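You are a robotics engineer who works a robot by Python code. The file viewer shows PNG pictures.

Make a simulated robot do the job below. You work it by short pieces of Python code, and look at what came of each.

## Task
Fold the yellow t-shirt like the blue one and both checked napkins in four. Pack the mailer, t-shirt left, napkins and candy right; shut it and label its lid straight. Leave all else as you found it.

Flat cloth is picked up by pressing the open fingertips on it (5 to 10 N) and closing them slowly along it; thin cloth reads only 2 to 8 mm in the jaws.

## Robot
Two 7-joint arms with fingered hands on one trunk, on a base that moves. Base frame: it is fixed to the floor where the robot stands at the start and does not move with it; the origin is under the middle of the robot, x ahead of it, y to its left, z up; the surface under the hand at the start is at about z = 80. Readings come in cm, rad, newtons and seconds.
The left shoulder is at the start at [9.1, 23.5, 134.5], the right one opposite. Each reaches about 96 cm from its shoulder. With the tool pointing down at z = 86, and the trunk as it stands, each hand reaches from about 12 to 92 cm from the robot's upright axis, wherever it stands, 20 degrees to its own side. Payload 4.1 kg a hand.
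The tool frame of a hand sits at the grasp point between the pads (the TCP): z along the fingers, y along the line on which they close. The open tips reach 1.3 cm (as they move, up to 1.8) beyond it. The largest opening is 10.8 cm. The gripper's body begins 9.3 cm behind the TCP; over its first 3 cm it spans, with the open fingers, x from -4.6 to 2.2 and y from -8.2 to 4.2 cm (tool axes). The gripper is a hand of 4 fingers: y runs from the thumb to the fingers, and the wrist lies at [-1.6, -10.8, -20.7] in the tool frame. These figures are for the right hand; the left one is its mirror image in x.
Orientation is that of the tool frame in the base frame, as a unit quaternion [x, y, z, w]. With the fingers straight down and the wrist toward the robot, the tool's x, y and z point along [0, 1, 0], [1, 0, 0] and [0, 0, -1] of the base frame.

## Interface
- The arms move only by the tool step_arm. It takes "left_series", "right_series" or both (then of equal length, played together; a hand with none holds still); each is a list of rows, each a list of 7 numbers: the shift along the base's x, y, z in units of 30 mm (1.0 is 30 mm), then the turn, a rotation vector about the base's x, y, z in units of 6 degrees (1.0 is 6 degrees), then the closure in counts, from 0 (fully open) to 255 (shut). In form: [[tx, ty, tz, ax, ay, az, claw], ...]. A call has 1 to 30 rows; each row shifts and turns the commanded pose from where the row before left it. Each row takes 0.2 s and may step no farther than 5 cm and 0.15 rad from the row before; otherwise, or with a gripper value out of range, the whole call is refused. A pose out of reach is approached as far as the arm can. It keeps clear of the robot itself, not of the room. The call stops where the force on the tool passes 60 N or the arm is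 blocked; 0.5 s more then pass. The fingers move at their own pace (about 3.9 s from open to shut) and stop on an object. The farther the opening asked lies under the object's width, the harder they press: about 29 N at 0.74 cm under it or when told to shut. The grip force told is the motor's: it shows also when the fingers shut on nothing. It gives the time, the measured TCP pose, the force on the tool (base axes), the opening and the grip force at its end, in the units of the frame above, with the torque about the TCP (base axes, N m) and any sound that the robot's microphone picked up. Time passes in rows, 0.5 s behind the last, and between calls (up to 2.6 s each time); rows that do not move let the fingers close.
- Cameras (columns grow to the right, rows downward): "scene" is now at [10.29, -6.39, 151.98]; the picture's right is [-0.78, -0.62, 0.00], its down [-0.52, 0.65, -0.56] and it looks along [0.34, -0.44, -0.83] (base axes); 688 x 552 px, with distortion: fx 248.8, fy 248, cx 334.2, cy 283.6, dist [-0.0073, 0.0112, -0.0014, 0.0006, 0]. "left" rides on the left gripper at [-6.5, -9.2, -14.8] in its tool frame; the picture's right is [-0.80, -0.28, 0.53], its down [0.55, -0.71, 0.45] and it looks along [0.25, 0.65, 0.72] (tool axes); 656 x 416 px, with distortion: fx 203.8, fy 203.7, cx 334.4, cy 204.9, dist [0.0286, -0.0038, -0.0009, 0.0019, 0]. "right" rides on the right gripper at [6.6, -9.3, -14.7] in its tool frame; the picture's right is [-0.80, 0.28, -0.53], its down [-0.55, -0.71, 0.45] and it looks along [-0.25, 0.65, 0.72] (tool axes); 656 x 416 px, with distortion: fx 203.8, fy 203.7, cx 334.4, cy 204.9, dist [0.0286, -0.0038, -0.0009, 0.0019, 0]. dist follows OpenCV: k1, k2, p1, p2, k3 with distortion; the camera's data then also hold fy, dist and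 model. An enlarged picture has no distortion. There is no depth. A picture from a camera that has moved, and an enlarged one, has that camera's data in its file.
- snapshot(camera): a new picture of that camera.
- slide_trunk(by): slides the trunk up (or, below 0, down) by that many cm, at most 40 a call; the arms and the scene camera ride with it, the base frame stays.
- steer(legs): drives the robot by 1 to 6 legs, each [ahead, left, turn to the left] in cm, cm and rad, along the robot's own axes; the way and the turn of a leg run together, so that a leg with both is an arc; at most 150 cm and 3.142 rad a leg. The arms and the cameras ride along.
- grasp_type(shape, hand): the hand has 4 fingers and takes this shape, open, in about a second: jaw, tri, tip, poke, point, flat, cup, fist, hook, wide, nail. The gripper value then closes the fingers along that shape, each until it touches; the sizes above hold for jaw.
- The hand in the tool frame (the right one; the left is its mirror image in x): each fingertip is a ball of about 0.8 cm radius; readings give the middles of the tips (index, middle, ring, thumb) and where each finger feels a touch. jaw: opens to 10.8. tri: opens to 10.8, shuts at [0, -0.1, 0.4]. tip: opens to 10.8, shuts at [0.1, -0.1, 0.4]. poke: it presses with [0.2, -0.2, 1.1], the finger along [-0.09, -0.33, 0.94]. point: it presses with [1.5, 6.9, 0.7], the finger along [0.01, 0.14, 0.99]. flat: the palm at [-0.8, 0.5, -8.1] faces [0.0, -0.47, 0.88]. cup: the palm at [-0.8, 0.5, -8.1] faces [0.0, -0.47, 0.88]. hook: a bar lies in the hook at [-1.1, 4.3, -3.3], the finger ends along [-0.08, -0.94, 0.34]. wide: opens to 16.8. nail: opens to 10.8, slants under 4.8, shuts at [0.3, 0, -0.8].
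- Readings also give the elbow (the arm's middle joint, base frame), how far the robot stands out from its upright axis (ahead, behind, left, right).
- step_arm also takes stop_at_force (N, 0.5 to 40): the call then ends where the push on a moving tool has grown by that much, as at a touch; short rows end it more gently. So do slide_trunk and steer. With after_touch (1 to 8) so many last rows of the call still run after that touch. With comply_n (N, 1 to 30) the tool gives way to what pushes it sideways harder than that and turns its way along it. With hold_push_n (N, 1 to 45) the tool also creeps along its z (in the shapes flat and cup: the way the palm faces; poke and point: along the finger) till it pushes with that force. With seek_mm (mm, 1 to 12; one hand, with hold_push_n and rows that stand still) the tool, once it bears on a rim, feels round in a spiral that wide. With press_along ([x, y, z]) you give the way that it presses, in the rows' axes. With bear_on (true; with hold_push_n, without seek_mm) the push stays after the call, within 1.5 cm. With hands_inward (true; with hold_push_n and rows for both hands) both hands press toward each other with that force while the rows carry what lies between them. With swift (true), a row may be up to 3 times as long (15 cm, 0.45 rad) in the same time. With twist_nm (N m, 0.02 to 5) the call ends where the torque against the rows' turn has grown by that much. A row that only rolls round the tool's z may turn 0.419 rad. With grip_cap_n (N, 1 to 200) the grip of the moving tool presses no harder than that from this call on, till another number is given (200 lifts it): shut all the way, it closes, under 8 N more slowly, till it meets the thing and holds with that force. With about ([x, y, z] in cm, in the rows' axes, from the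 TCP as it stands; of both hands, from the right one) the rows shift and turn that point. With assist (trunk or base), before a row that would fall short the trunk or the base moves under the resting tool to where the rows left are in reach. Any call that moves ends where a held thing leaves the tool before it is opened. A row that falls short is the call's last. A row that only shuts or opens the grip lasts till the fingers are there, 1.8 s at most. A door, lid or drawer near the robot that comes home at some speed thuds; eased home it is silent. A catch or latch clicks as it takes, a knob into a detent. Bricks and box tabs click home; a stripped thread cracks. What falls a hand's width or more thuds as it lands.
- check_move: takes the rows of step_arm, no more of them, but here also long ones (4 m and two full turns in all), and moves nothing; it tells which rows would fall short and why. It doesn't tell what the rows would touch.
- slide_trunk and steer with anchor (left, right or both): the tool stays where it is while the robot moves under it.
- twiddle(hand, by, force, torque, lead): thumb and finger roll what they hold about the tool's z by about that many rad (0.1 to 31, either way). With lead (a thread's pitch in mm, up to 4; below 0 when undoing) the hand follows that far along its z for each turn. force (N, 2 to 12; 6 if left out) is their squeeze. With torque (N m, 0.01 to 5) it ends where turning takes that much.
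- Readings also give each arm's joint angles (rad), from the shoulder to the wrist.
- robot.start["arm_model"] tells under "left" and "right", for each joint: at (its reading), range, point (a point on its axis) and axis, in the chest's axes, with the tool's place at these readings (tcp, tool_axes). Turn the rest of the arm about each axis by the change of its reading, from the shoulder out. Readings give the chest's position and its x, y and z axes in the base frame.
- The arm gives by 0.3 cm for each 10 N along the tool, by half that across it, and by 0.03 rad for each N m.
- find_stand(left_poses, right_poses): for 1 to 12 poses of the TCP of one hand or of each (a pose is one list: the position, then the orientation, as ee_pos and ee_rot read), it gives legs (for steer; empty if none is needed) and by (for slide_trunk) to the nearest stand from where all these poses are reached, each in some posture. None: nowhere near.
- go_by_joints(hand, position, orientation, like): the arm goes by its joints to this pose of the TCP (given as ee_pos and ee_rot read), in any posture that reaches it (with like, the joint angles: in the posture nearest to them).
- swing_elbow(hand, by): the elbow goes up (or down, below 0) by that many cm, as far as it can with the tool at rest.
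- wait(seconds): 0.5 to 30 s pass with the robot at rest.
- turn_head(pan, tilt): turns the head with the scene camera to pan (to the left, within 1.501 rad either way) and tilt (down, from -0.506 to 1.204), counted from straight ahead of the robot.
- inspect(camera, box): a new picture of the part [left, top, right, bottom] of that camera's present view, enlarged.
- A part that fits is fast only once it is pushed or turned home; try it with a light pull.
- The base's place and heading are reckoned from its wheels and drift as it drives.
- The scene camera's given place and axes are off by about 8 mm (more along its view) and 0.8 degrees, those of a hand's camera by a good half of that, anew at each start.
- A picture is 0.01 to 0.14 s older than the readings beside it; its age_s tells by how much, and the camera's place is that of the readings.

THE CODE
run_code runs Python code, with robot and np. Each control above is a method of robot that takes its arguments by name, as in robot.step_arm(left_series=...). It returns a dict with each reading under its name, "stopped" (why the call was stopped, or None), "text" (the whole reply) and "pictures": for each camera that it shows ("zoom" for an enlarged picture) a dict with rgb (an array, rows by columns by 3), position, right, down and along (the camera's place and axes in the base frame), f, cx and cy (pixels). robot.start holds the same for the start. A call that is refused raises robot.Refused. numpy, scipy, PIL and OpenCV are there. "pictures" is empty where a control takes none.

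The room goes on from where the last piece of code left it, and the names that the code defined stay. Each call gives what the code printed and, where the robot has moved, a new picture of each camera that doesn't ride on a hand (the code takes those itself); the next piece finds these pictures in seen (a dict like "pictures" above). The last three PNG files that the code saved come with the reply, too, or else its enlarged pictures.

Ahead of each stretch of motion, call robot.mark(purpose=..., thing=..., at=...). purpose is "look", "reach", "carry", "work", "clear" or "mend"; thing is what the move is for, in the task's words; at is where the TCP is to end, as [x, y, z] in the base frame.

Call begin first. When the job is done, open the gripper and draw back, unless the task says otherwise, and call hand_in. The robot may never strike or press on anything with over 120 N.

Request:
begin()

```text
The code runs in /workdir/runs/start0.
t: 0.0
left_ee_pos: [65.5, -6.6, 101.97]
left_ee_rot: [0.707, 0.707, 0.001, -0.001]
left_ft_force: [0.0, 0.0, 0.0]
left_wrist_torque: [0.0, 0.0, 0.0]
left_opening: 10.76
left_finger_force: 0.0
left_shape: jaw
left_fingertips: [[-0.93, 6.11, 0.41], [1.01, 6.18, 0.36], [2.82, 6.21, 0.05], [0.7, -6.09, 0.29]]
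left_joint angles: [1.295, 0.412, -1.169, 1.468, -2.426, 1.419, -1.841]
left_elbow: [46.4, 27.5, 126.1]
right_ee_pos: [40.53, -54.0, 97.14]
right_ee_rot: [0.707, 0.707, 0.0, -0.001]
right_ft_force: [0.0, 0.0, 0.0]
right_wrist_torque: [0.0, 0.0, 0.0]
right_opening: 10.79
right_finger_force: 0.1
right_shape: jaw
right_fingertips: [[0.93, 6.12, 0.38], [-1.02, 6.17, 0.42], [-2.73, 6.18, 0.0], [-0.7, -6.11, 0.15]]
right_joint angles: [-0.805, 1.925, -0.182, 1.941, -0.649, -0.159, 2.429]
right_elbow: [8.7, -60.6, 143.8]
trunk travel left (down, up): [-83.7, 10.3]
robot x, y, heading: [0.2, -0.25, 0.0]
stands out: [74.0, 29.0, 34.0, 69.0]
chest position: [0.45, -0.3, 133.01]
chest axes: [[1.0, 0.0, -0.0034], [0.0, 1.0, 0.0023], [0.0034, -0.0023, 1.0]]
head pan, tilt: [-0.902, 0.976]
at 0 s; pictures: scene
```

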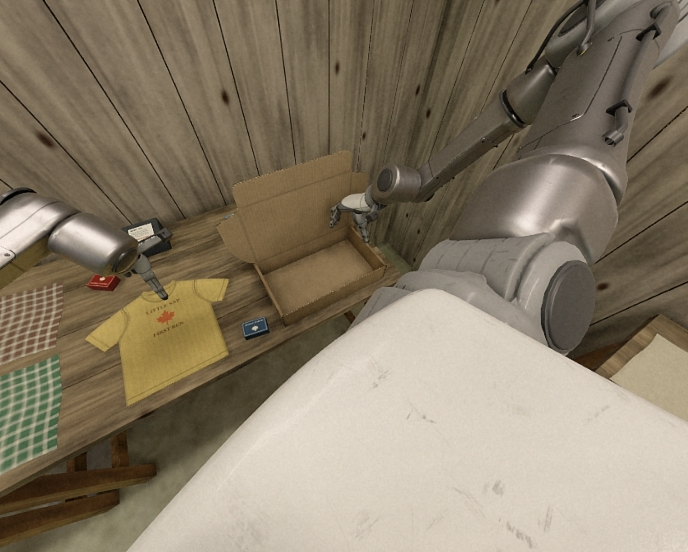

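```python
print(robot.start.keys())
for k,v in robot.start.items():
    if k not in ('pictures','text'): print(k, v)
p=robot.start['pictures']['scene']
print({k:v for k,v in p.items() if k!='rgb'})
print([m for m in dir(robot) if not m.startswith('_')])
r=robot.inspect(camera='scene',box=[0,130,230,480])
r=robot.inspect(camera='scene',box=[190,130,420,360])
```

```text
dict_keys(['stopped', 'text', 't', 'left_ee_pos', 'left_ee_rot', 'left_ft_force', 'left_wrist_torque', 'left_opening', 'left_finger_force', 'left_shape', 'left_fingertips', 'left_joint angles', 'left_elbow', 'right_ee_pos', 'right_ee_rot', 'right_ft_force', 'right_wrist_torque', 'right_opening', 'right_finger_force', 'right_shape', 'right_fingertips', 'right_joint angles', 'right_elbow', 'trunk travel left (down, up)', 'robot x, y, heading', 'stands out', 'chest position', 'chest axes', 'head pan, tilt', 'pictures', 'arm_model'])
stopped None
t 0.0
left_ee_pos [65.5, -6.6, 101.97]
left_ee_rot [0.707, 0.707, 0.001, -0.001]
left_ft_force [0.0, 0.0, 0.0]
left_wrist_torque [0.0, 0.0, 0.0]
left_opening 10.76
left_finger_force 0.0
left_shape jaw
left_fingertips [[-0.93, 6.11, 0.41], [1.01, 6.18, 0.36], [2.82, 6.21, 0.05], [0.7, -6.09, 0.29]]
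left_joint angles [1.295, 0.412, -1.169, 1.468, -2.426, 1.419, -1.841]
left_elbow [46.4, 27.5, 126.1]
right_ee_pos [40.53, -54.0, 97.14]
right_ee_rot [0.707, 0.707, 0.0, -0.001]
right_ft_force [0.0, 0.0, 0.0]
right_wrist_torque [0.0, 0.0, 0.0]
right_opening 10.79
right_finger_force 0.1
right_shape jaw
right_fingertips [[0.93, 6.12, 0.38], [-1.02, 6.17, 0.42], [-2.73, 6.18, 0.0], [-0.7, -6.11, 0.15]]
right_joint angles [-0.805, 1.925, -0.182, 1.941, -0.649, -0.159, 2.429]
right_elbow [8.7, -60.6, 143.8]
trunk travel left (down, up) [-83.7, 10.3]
robot x, y, heading [0.2, -0.25, 0.0]
stands out [74.0, 29.0, 34.0, 69.0]
chest position [0.45, -0.3, 133.01]
chest axes [[1.0, 0.0, -0.0034], [0.0, 1.0, 0.0023], [0.0034, -0.0023, 1.0]]
head pan, tilt [-0.902, 0.976]
arm_model {'left': {'at': [1.29521, 0.4119, -1.16867, 1.468, -2.42566, 1.41948, -1.84185], 'range': [[-1.15192, 2.96706], [-0.40143, 2.56563], [-2.56563, 2.56563], [0.03491, 2.51327], [-2.86234, 2.86234], [-2.00713, 2.00713], [-3.00197, 3.00197]], 'point': [[6.55, 16.87, 0.01], [8.64, 23.76, 1.52], [19.63, 25.9, -1.04], [45.93, 27.81, -6.79], [52.06, 18.65, -7.06], [53.85, -4.48, -9.92], [57.19, -4.49, -14.29]], 'axis': [[0.001, -0.956, -0.2933], [0.269, -0.2823, 0.9208], [-0.957, -0.1861, 0.2225], [-0.2051, -0.1085, -0.9727], [-0.3023, 0.9523, -0.0425], [0.7657, 0.2692, 0.5842], [-0.6068, 0.0012, 0.7948]], 'slides': [False, False, False, False, False, False, False], 'tcp': [64.8, -6.14, -30.54], 'tool_axes': [[-0.0005, 1.0, -0.0019], [1.0, 0.0005, 0.0063], [0.0063, -0.0019, -1.0]]}, 'right': {'at': [-0.80547, 1.92492, -0.18064, 1.94046, -0.64909, -0.1583, 2.42967], 'range': [[-1.15192, 2.96706], [-0.40143, 2.56563], [-2.56563, 2.56563], [0.03491, 2.51327], [-2.86234, 2.86234], [-2.00713, 2.00713], [-3.00197, 3.00197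]], 'point': [[6.55, -16.26, 0.09], [4.98, -23.42, 0.74], [5.41, -34.24, 4.57], [8.18, -60.31, 11.0], [14.24, -62.31, 2.01], [28.94, -55.12, -14.68], [32.27, -55.13, -19.06]], 'axis': [[-0.001, -0.9547, 0.2977], [-0.6951, 0.2147, 0.6861], [0.0379, -0.9421, 0.3331], [0.8311, 0.2148, 0.513], [0.5037, 0.1003, -0.8581], [0.5196, 0.7583, 0.3937], [0.6062, -0.0025, -0.7953]], 'slides': [False, False, False, False, False, False, False], 'tcp': [39.87, -53.56, -35.32], 'tool_axes': [[0.0001, 1.0, -0.0031], [1.0, 0.0, 0.0055], [0.0055, -0.0031, -1.0]]}}
{'position': array([ 10.29,  -6.39, 151.98]), 'right': array([-0.7846, -0.62  ,  0.0012]), 'down': array([-0.5151,  0.6508, -0.5577]), 'along': array([ 0.345 , -0.4382, -0.83  ]), 'f': 248.8, 'cx': 334.2, 'cy': 283.6, 'fy': 248.0, 'dist': array([-0.0073,  0.0112, -0.0014,  0.0006,  0.    ]), 'model': 'radial', 'age_s': 0.082}
['Refused', 'start']
at 0 s; pictures: 002_zoom.png, 003_zoom.png
```

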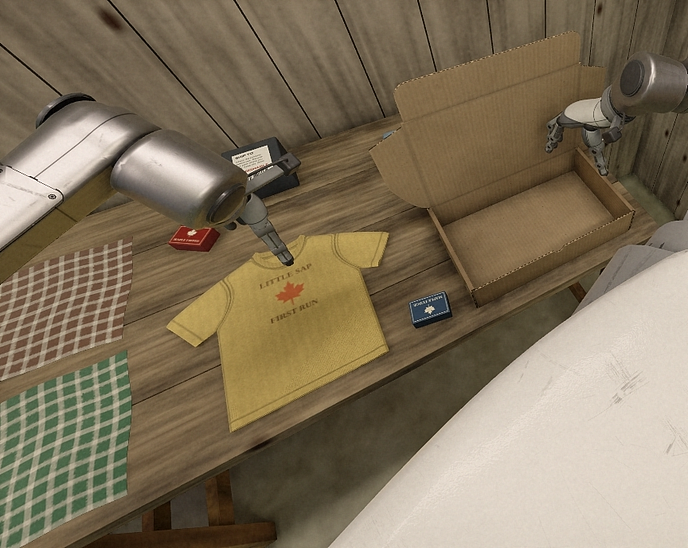

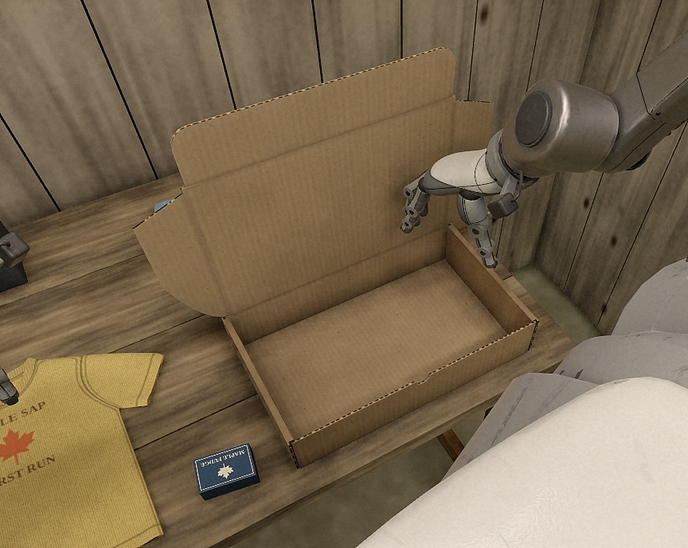

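```python
robot.mark(purpose='look',thing='the table with t-shirts, napkins, candy and label',at=[65.5,-6.6,102])
r=robot.turn_head(pan=0.15,tilt=0.9)
print(r['text'])
```

```text
t: 1.7
left_ee_pos: [65.49, -6.58, 101.96]
left_ee_rot: [0.707, 0.707, 0.001, -0.002]
left_ft_force: [0.0, 0.4, -0.3]
left_wrist_torque: [-0.06, 0.02, -0.08]
left_opening: 10.76
left_finger_force: 0.1
left_shape: jaw
left_fingertips: [[-0.93, 6.11, 0.41], [1.01, 6.18, 0.36], [2.82, 6.21, 0.05], [0.7, -6.09, 0.29]]
left_joint angles: [1.295, 0.412, -1.169, 1.468, -2.424, 1.421, -1.843]
left_elbow: [46.4, 27.5, 126.1]
right_ee_pos: [40.51, -54.04, 97.12]
right_ee_rot: [0.707, 0.707, 0.0, -0.001]
right_ft_force: [0.1, -0.2, 0.3]
right_wrist_torque: [0.03, 0.04, 0.03]
right_opening: 10.79
right_finger_force: 0.1
right_shape: jaw
right_fingertips: [[0.93, 6.12, 0.38], [-1.02, 6.17, 0.42], [-2.73, 6.18, 0.0], [-0.7, -6.11, 0.15]]
right_joint angles: [-0.806, 1.923, -0.18, 1.939, -0.649, -0.155, 2.429]
right_elbow: [8.6, -60.6, 143.8]
trunk travel left (down, up): [-83.7, 10.3]
robot x, y, heading: [0.2, -0.25, 0.0]
stands out: [74.0, 29.0, 34.0, 69.0]
chest position: [0.45, -0.3, 133.01]
chest axes: [[1.0, 0.0, -0.0034], [0.0, 1.0, 0.0023], [0.0034, -0.0023, 1.0]]
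head pan, tilt: [0.15, 0.901]
at 2 s; pictures: scene
```

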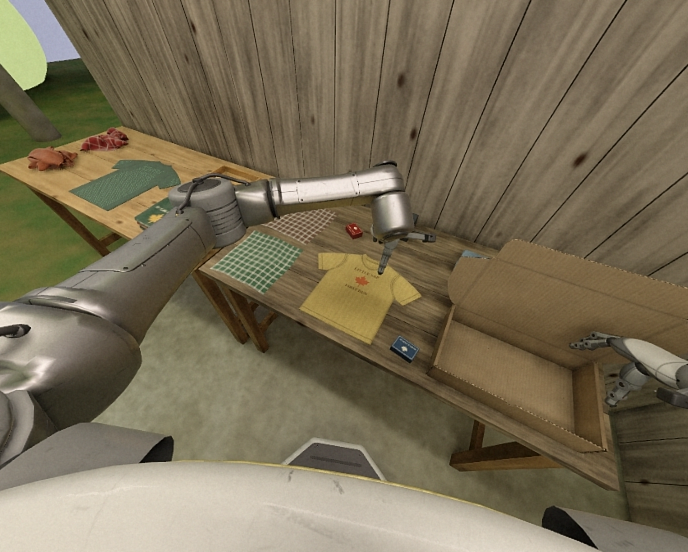

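```python
from PIL import Image
import cv2
def save(p,name,scale=1):
    im=Image.fromarray(p['rgb'])
    if scale!=1: im=im.resize((int(im.width*scale),int(im.height*scale)),Image.LANCZOS)
    im.save(name)
S0=seen['scene']
print({k:v for k,v in S0.items() if k!='rgb'})
z1=robot.inspect(camera='scene',box=[0,100,240,292])['pictures']['zoom']
z2=robot.inspect(camera='scene',box=[200,180,460,388])['pictures']['zoom']
z3=robot.inspect(camera='scene',box=[400,210,688,500])['pictures']['zoom']
```

```text
{'position': array([ 13.63,   0.88, 152.58]), 'right': array([ 0.1494, -0.9888, -0.0027]), 'down': array([-0.7767, -0.1156, -0.6192]), 'along': array([ 0.6119,  0.0946, -0.7853]), 'f': 248.8, 'cx': 334.2, 'cy': 283.6, 'fy': 248.0, 'dist': array([-0.0073,  0.0112, -0.0014,  0.0006,  0.    ]), 'model': 'radial', 'age_s': 0.083}
at 2 s; pictures: 006_zoom.png, 007_zoom.png, 008_zoom.png
```

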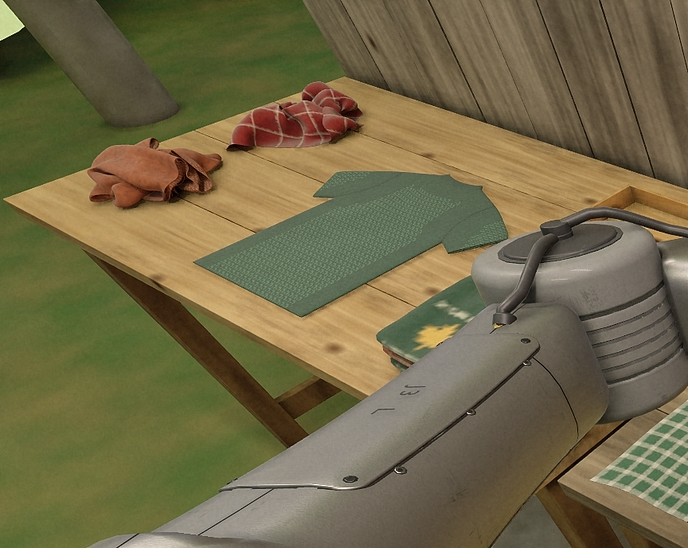

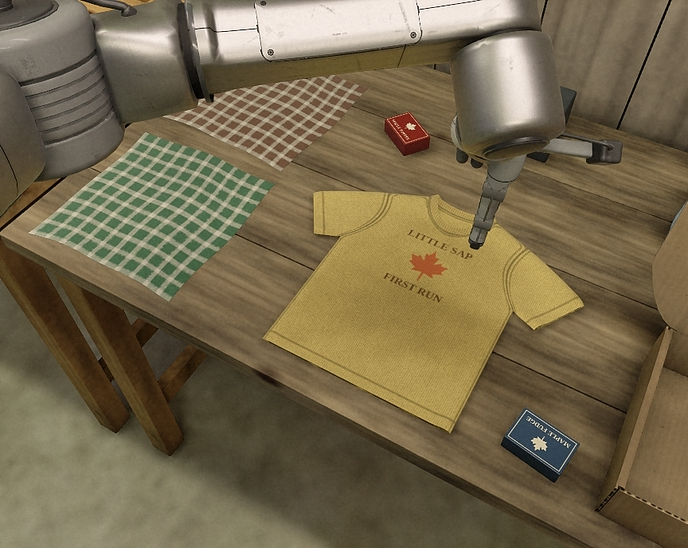

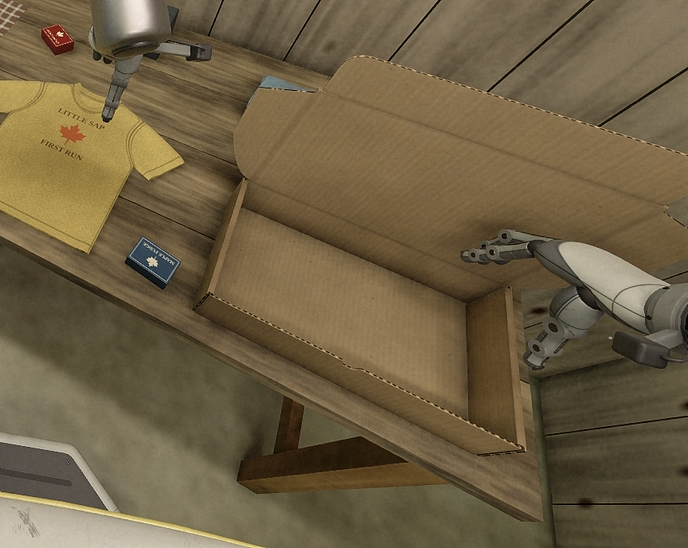

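```python
L0=robot.snapshot(camera='left')['pictures']['left']
R0=robot.snapshot(camera='right')['pictures']['right']
save(L0,'l.png',1.5);save(R0,'r.png',1.5)
print({k:v for k,v in L0.items() if k!='rgb'})
```

```text
{'position': array([ 56.17, -13.17, 116.66]), 'right': array([-0.2834, -0.7956, -0.5355]), 'down': array([-0.7073,  0.5505, -0.4436]), 'along': array([ 0.6476,  0.2531, -0.7187]), 'f': 203.8, 'cx': 334.4, 'cy': 204.9, 'fy': 203.7, 'dist': array([ 0.0286, -0.0038, -0.0009,  0.0019,  0.    ]), 'model': 'radial', 'age_s': 0.08}
at 2 s; pictures: l.png, r.png
```

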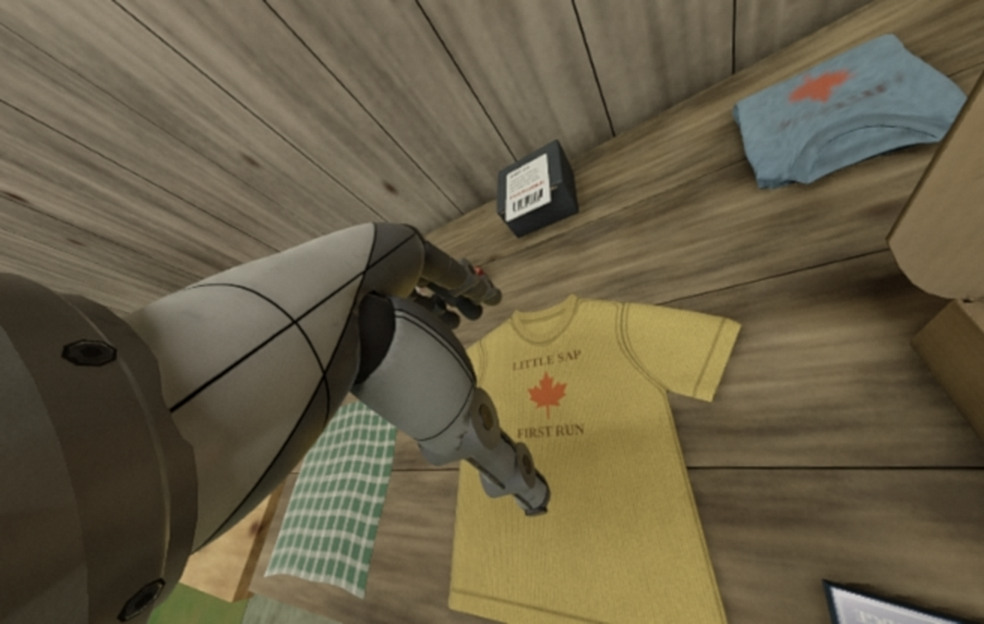

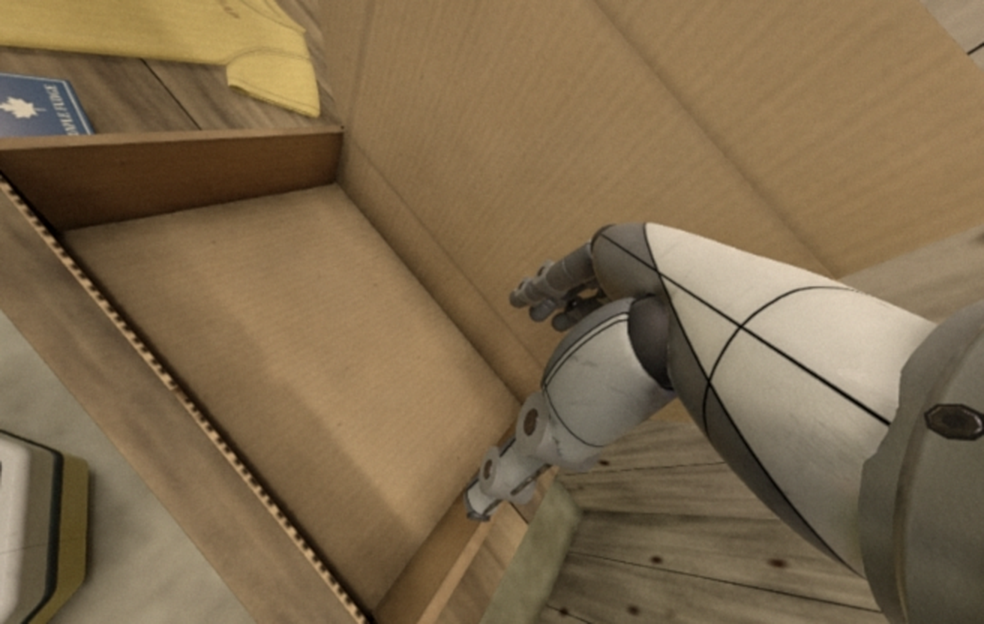

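```python
zb=robot.inspect(camera='left',box=[470,10,656,140])['pictures']['zoom']
zl=robot.inspect(camera='left',box=[305,85,415,165])['pictures']['zoom']
zr=robot.inspect(camera='scene',box=[330,212,378,250])['pictures']['zoom']
```

```text
at 2 s; pictures: 011_zoom.png, 012_zoom.png, 013_zoom.png
```

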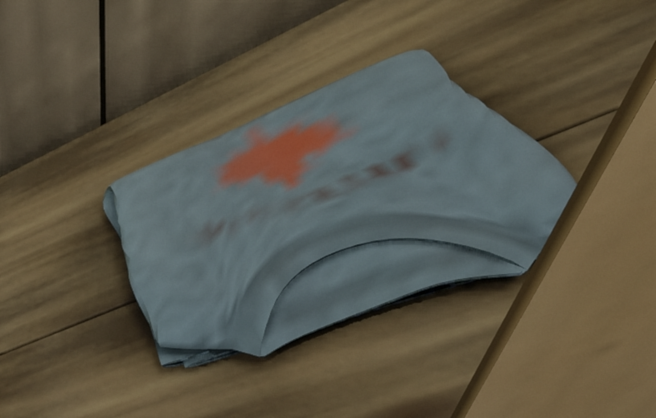

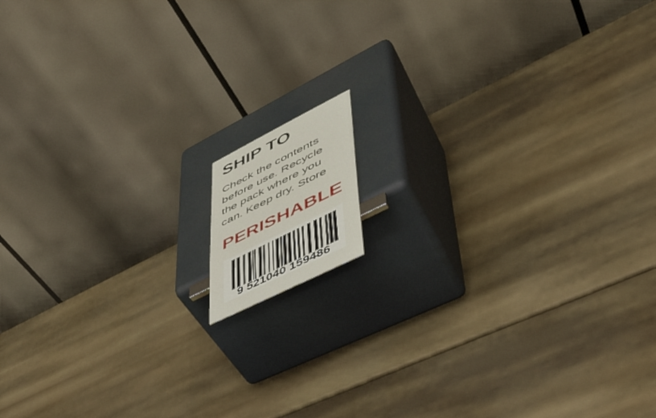

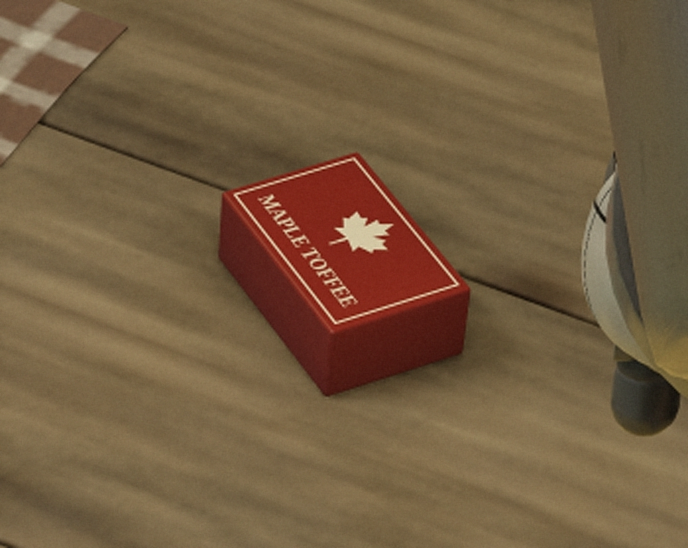

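```python
from scipy.spatial.transform import Rotation as Rot
def Kof(p):
    K=np.array([[p['f'],0,p['cx']],[0,p.get('fy',p['f']),p['cy']],[0,0,1.]])
    d=np.array(p.get('dist',np.zeros(5)),float) if p.get('dist') is not None else np.zeros(5)
    return K,d
def Rof(p): return np.array([p['right'],p['down'],p['along']],float)
def ray(p,u,v):
    K,d=Kof(p)
    x=cv2.undistortPoints(np.array([[[u,v]]],float),K,d)[0,0]
    w=Rof(p).T@np.array([x[0],x[1],1.]); return w/np.linalg.norm(w)
def bp(p,u,v,z=80.):
    w=ray(p,u,v); o=np.array(p['position'],float)
    return o+w*(z-o[2])/w[2]
def proj(p,P):
    P=np.asarray(P,float).reshape(-1,3)
    K,d=Kof(p); C=(P-np.array(p['position']))@Rof(p).T
    x=C[:,0]/C[:,2]; y=C[:,1]/C[:,2]; r2=x*x+y*y
    k1,k2,p1,p2,k3=d
    rad=1+k1*r2+k2*r2**2+k3*r2**3
    xd=x*rad+2*p1*x*y+p2*(r2+2*x*x); yd=y*rad+p1*(r2+2*y*y)+2*p2*x*y
    uv=np.stack([K[0,0]*xd+K[0,2],K[1,1]*yd+K[1,2]],1)
    uv[(C[:,2]<=0)|(r2>6)]=-1e4
    return uv
def tri(obs):
    A=np.zeros((3,3));b=np.zeros(3)
    for p,u,v in obs:
        w=ray(p,u,v);M=np.eye(3)-np.outer(w,w);A+=M;b+=M@np.array(p['position'])
    X=np.linalg.solve(A,b)
    res=[np.linalg.norm((np.eye(3)-np.outer(ray(p,u,v),ray(p,u,v)))@(X-p['position'])) for p,u,v in obs]
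    return X,np.round(res,2)
def ortho(p,xr,yr,z=80.,s=10,grid=5,name=None):
    # image: up=+x, left=+y
    H=int((xr[1]-xr[0])*s);W=int((yr[1]-yr[0])*s)
    X=xr[1]-(np.arange(H)+.5)/s; Y=yr[1]-(np.arange(W)+.5)/s
    XX,YY=np.meshgrid(X,Y,indexing='ij')
    uv=proj(p,np.stack([XX.ravel(),YY.ravel(),np.full(XX.size,z)],1)).astype(np.float32)
    im=cv2.remap(p['rgb'],uv[:,0].reshape(H,W),uv[:,1].reshape(H,W),cv2.INTER_CUBIC)
    im=np.ascontiguousarray(im)
    if grid:
        ov=im.copy()
        for x in np.arange(np.ceil(xr[0]/grid)*grid,xr[1],grid):
            r_=int((xr[1]-x)*s); cv2.line(ov,(0,r_),(W,r_),(255,255,255),1); cv2.putText(im,'%g'%x,(2,r_-2),0,.4,(0,255,255),1);cv2.putText(ov,'%g'%x,(2,r_-2),0,.4,(0,255,255),1)
        for y in np.arange(np.ceil(yr[0]/grid)*grid,yr[1],grid):
            c=int((yr[1]-y)*s); cv2.line(ov,(c,0),(c,H),(255,255,255),1); cv2.putText(im,'%g'%y,(c+2,12),0,.4,(0,255,255),1);cv2.putText(ov,'%g'%y,(c+2,12),0,.4,(0,255,255),1)
        im=cv2.addWeighted(ov,.3,im,.7,0)
    if name: Image.fromarray(im).save(name)
    return im
ortho(S0,(10,115),(-75,70),s=8,grid=10,name='o1.png')
ortho(robot.start['pictures']['scene'],(10,115),(-75,70),s=8,grid=10,name='o2.png')
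ortho(L0,(10,115),(-75,70),s=8,grid=10,name='o3.png');
```

```text
at 2 s; pictures: o1.png, o2.png, o3.png
```

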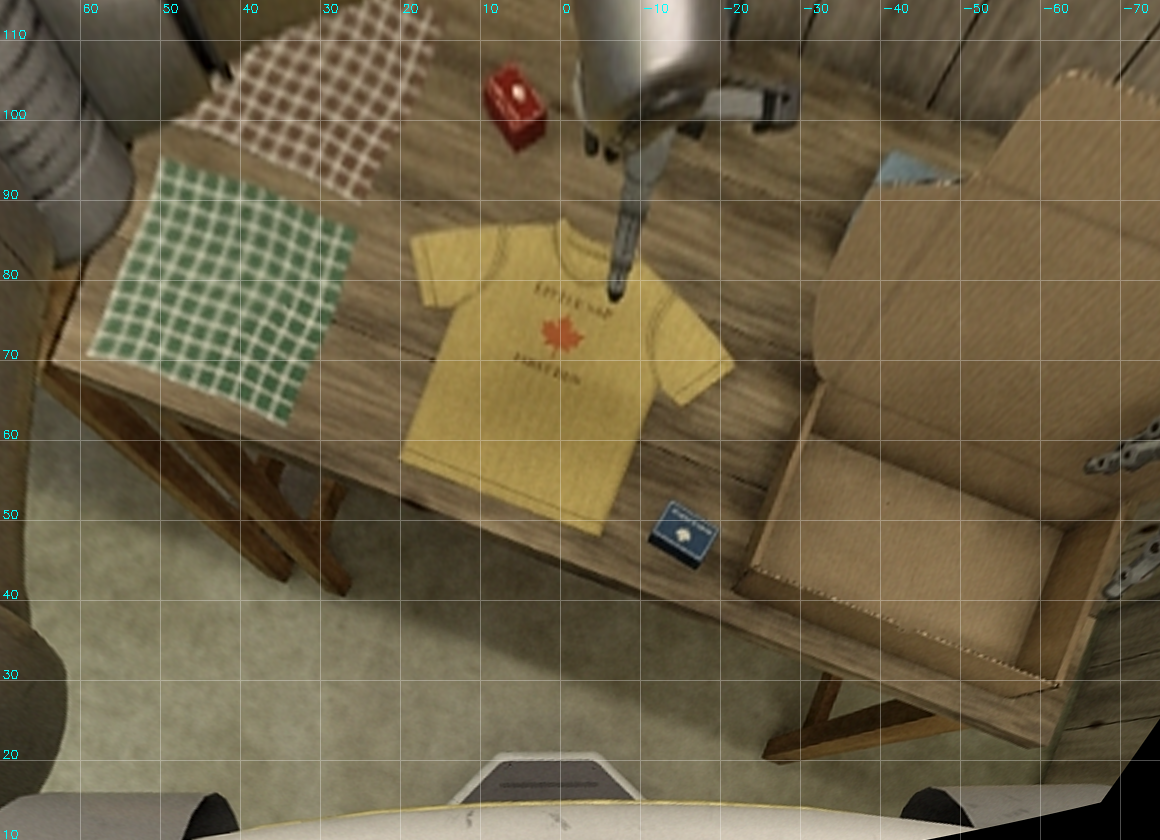

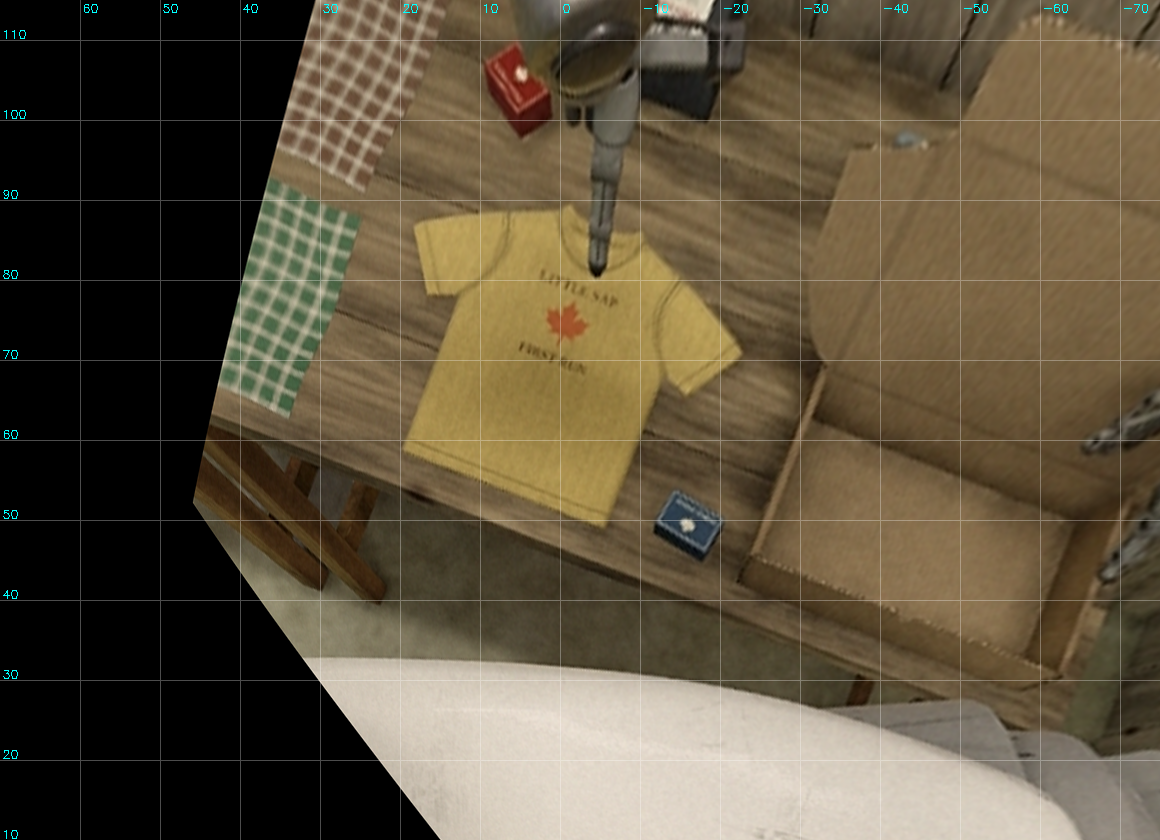

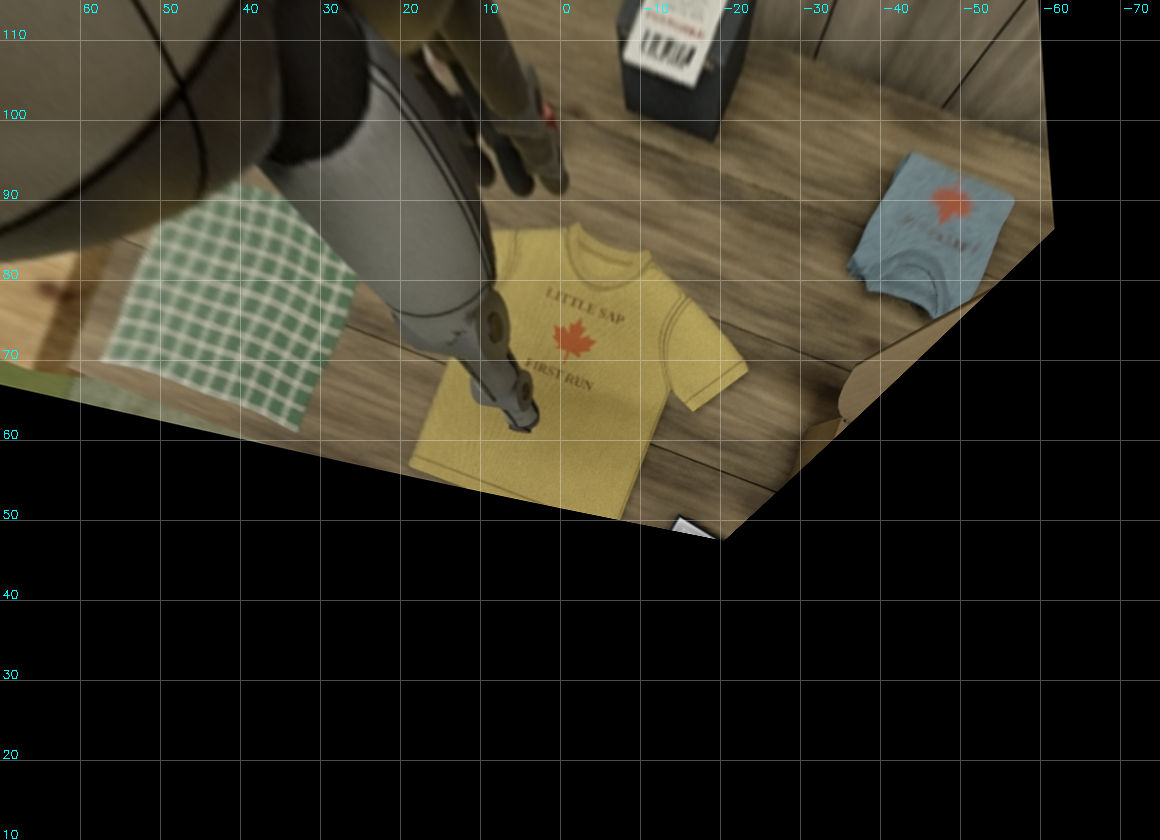

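```python
zc=robot.inspect(camera='left',box=[320,180,420,250])['pictures']['zoom']
zs=robot.inspect(camera='left',box=[400,180,510,280])['pictures']['zoom']
zb2=robot.inspect(camera='left',box=[484,80,584,135])['pictures']['zoom']
```

```text
at 2 s; pictures: 014_zoom.png, 015_zoom.png, 016_zoom.png
```

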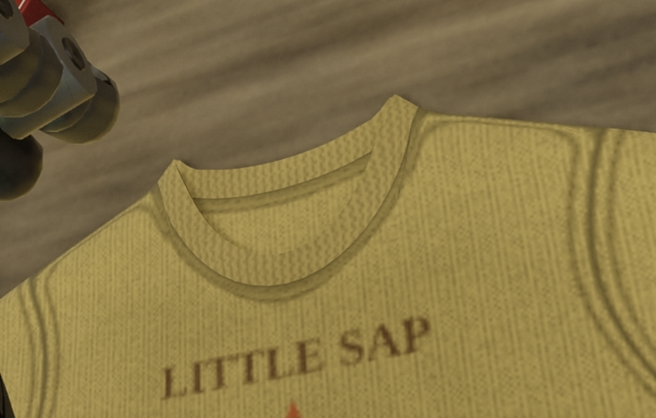

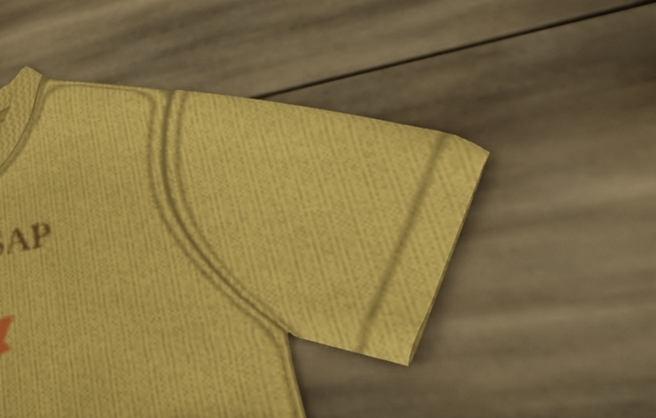

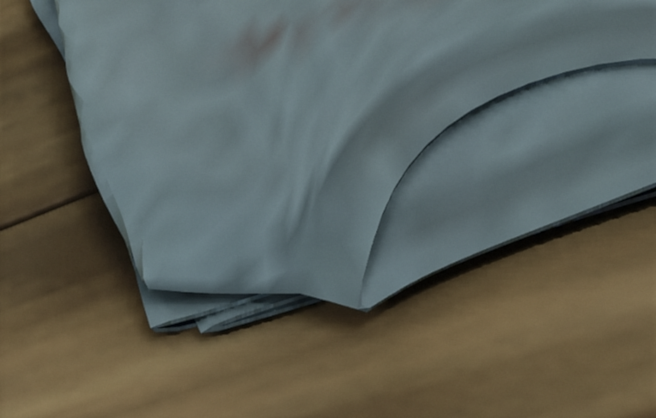

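```python
a=bp(z2,1,232);b=bp(z3,541,520);print(a,b)
th=-np.arctan2(a[0]-b[0],a[1]-b[1]);print(np.degrees(th))
def B2T(P):
    P=np.asarray(P,float);c,s=np.cos(th),np.sin(th)
    return np.array([c*P[0]+s*P[1],-s*P[0]+c*P[1],P[2]])
print(B2T(a),B2T(b))
# wall foot on the floor
for uv in [(533,378),(545,450),(553,545)]: print('wall',B2T(bp(z3,*uv,z=0)))
# base front
for uv in [(313,438),(362,446),(283,462),(385,480)]: print('base',bp(S0,*uv,z=30), bp(S0,*uv,z=15))
# legs
for uv in [(112,432),(165,455)]: print('leg',B2T(bp(z2,*uv,z=0)))
for uv in [(243,492),(237,470)]: print('legR',B2T(bp(z3,*uv,z=0)))
zz=robot.inspect(camera='scene',box=[410,290,510,400])['pictures']['zoom']
zz2=robot.inspect(camera='scene',box=[545,340,665,480])['pictures']['zoom']
zz3=robot.inspect(camera='scene',box=[430,225,560,325])['pictures']['zoom']
```

```text
[69.93096786 63.0647095  80.        ] [ 21.78183044 -60.87019165  80.        ]
-21.231320407735932
[42.34658614 84.10864696 80.        ] [ 42.34658614 -48.85074217  80.        ]
wall [ 113.49607113 -110.21697529    0.        ]
wall [  93.74235686 -111.44220768    0.        ]
wall [  71.06926438 -111.12201247    0.        ]
base [25.51662993 12.08026537 30.        ] [26.97118573 13.45083137 15.        ]
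base [25.76950327 -8.56633583 30.        ] [27.25500294 -9.72227512 15.        ]
base [15.62976457 22.32400644 30.        ] [15.87447389 24.94808946 15.        ]
base [ 16.07142978 -18.21995352  30.        ] [ 16.37018526 -20.55719697  15.        ]
leg [42.26099449 93.45750697  0.        ]
leg [44.17881049 78.02504891  0.        ]
legR [ 43.74696399 -42.5321806    0.        ]
legR [ 47.69367063 -40.01716211   0.        ]
at 2 s; pictures: 017_zoom.png, 018_zoom.png, 019_zoom.png
```

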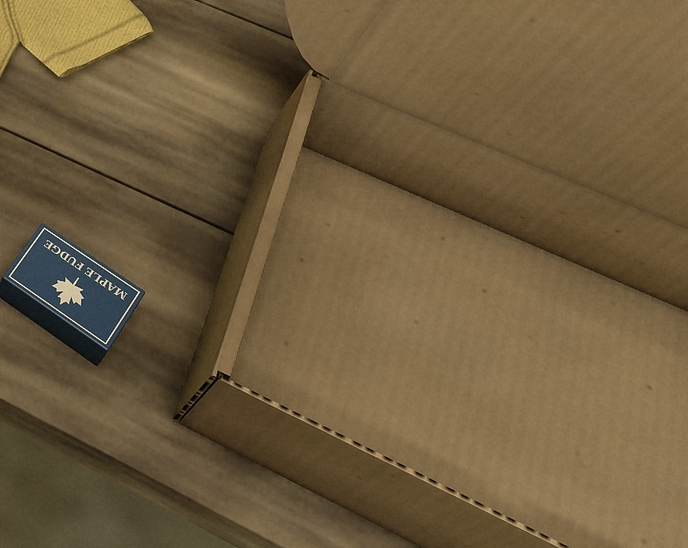

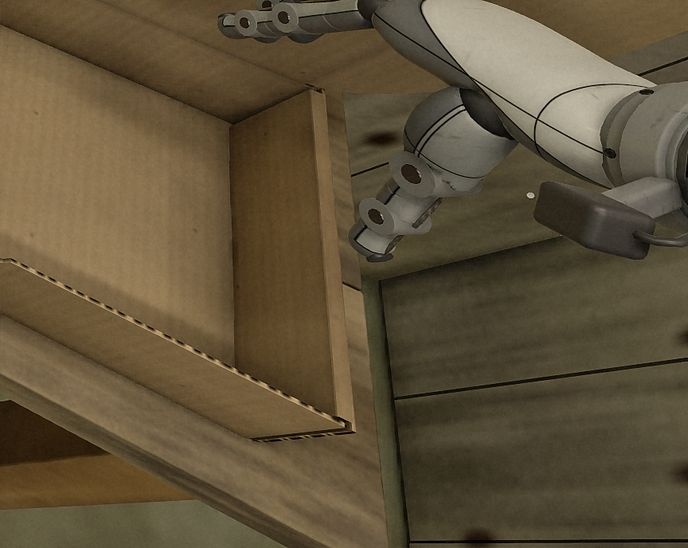

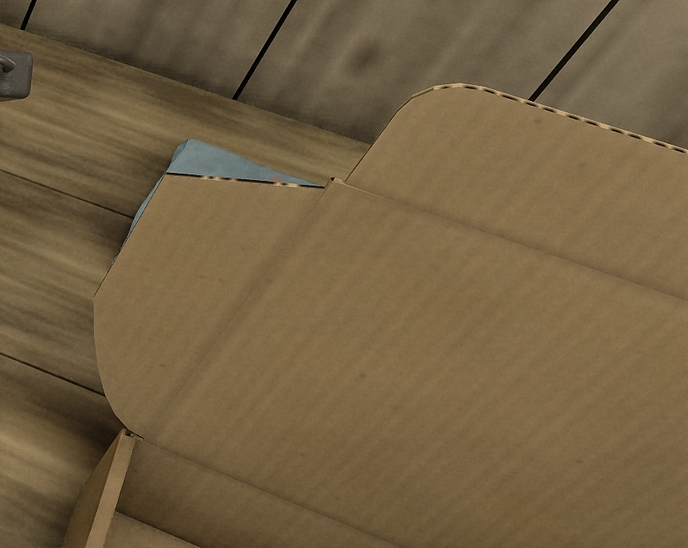

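```python
from scipy.optimize import least_squares
np.set_printoptions(precision=2,suppress=True,linewidth=150)
# table frame: T = Rz(-th) B + off
TF={'th':th,'off':np.zeros(3)}
def Rz(a): return Rot.from_rotvec([0,0,a]).as_matrix()
def B2T(P): return np.asarray(P,float)@Rz(-TF['th']).T+TF['off']
def T2B(P): return (np.asarray(P,float)-TF['off'])@Rz(TF['th']).T
def toT(p):
    q=dict(p);M=Rz(-TF['th'])
    q['position']=B2T(p['position'])
    for k in('right','down','along'): q[k]=M@np.array(p[k])
    return q
ortho(toT(z2),(40,90),(0,56),s=18,grid=5,name='o1.png')
ortho(toT(zb),(82,112),(-32,2),z=81.2,s=25,grid=2,name='o2.png')
ortho(toT(L0),(40,90),(0,56),s=18,grid=5,name='o3.png');
AM=robot.start['arm_model']
def fk(hand,q,full=False):
    m=AM[hand];Rm=np.eye(3);t=np.zeros(3);pts=[]
    for i in range(7):
        a=np.array(m['axis'][i]);a=a/np.linalg.norm(a);p=np.array(m['point'][i])
        pts.append(Rm@p+t)
        Ri=Rot.from_rotvec(a*(q[i]-m['at'][i])).as_matrix()
        t=t+Rm@(p-Ri@p);Rm=Rm@Ri
    P=Rm@np.array(m['tcp'])+t;Rt=Rm@np.array(m['tool_axes']).T
    return (P,Rt,np.array(pts)) if full else (P,Rt)
def ik(hand,P,Rt,q0,w=0.02):
    rg=np.array(AM[hand]['range']);q0=np.clip(q0,rg[:,0]+.06,rg[:,1]-.06)
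    def f(q):
        p,Rm=fk(hand,q)
        return np.r_[p-P,20*Rot.from_matrix(Rm@Rt.T).as_rotvec(),w*(q-q0)]
    s=least_squares(f,q0,bounds=(rg[:,0]+.05,rg[:,1]-.05),max_nfev=60)
    return s.x,np.linalg.norm(s.fun[:6])
R0d=np.array([[0,1,0],[1,0,0],[0,0,-1.]]).T
def ori(psi,pitch=0,roll=0):
    # psi: yaw of tool y from +u (deg); pitch>0: fingers swing toward tool +y ; roll>0: fingers swing toward tool +x
    return Rz(np.radians(psi))@R0d@Rot.from_rotvec([-np.radians(pitch),0,0]).as_matrix()@Rot.from_rotvec([0,np.radians(roll),0]).as_matrix()
print(ori(0,30)[:,2],ori(0,0,30)[:,2])
```

```text
[ 0.5   0.   -0.87] [ 0.    0.5  -0.87]
at 2 s; pictures: o1.png, o2.png, o3.png
```

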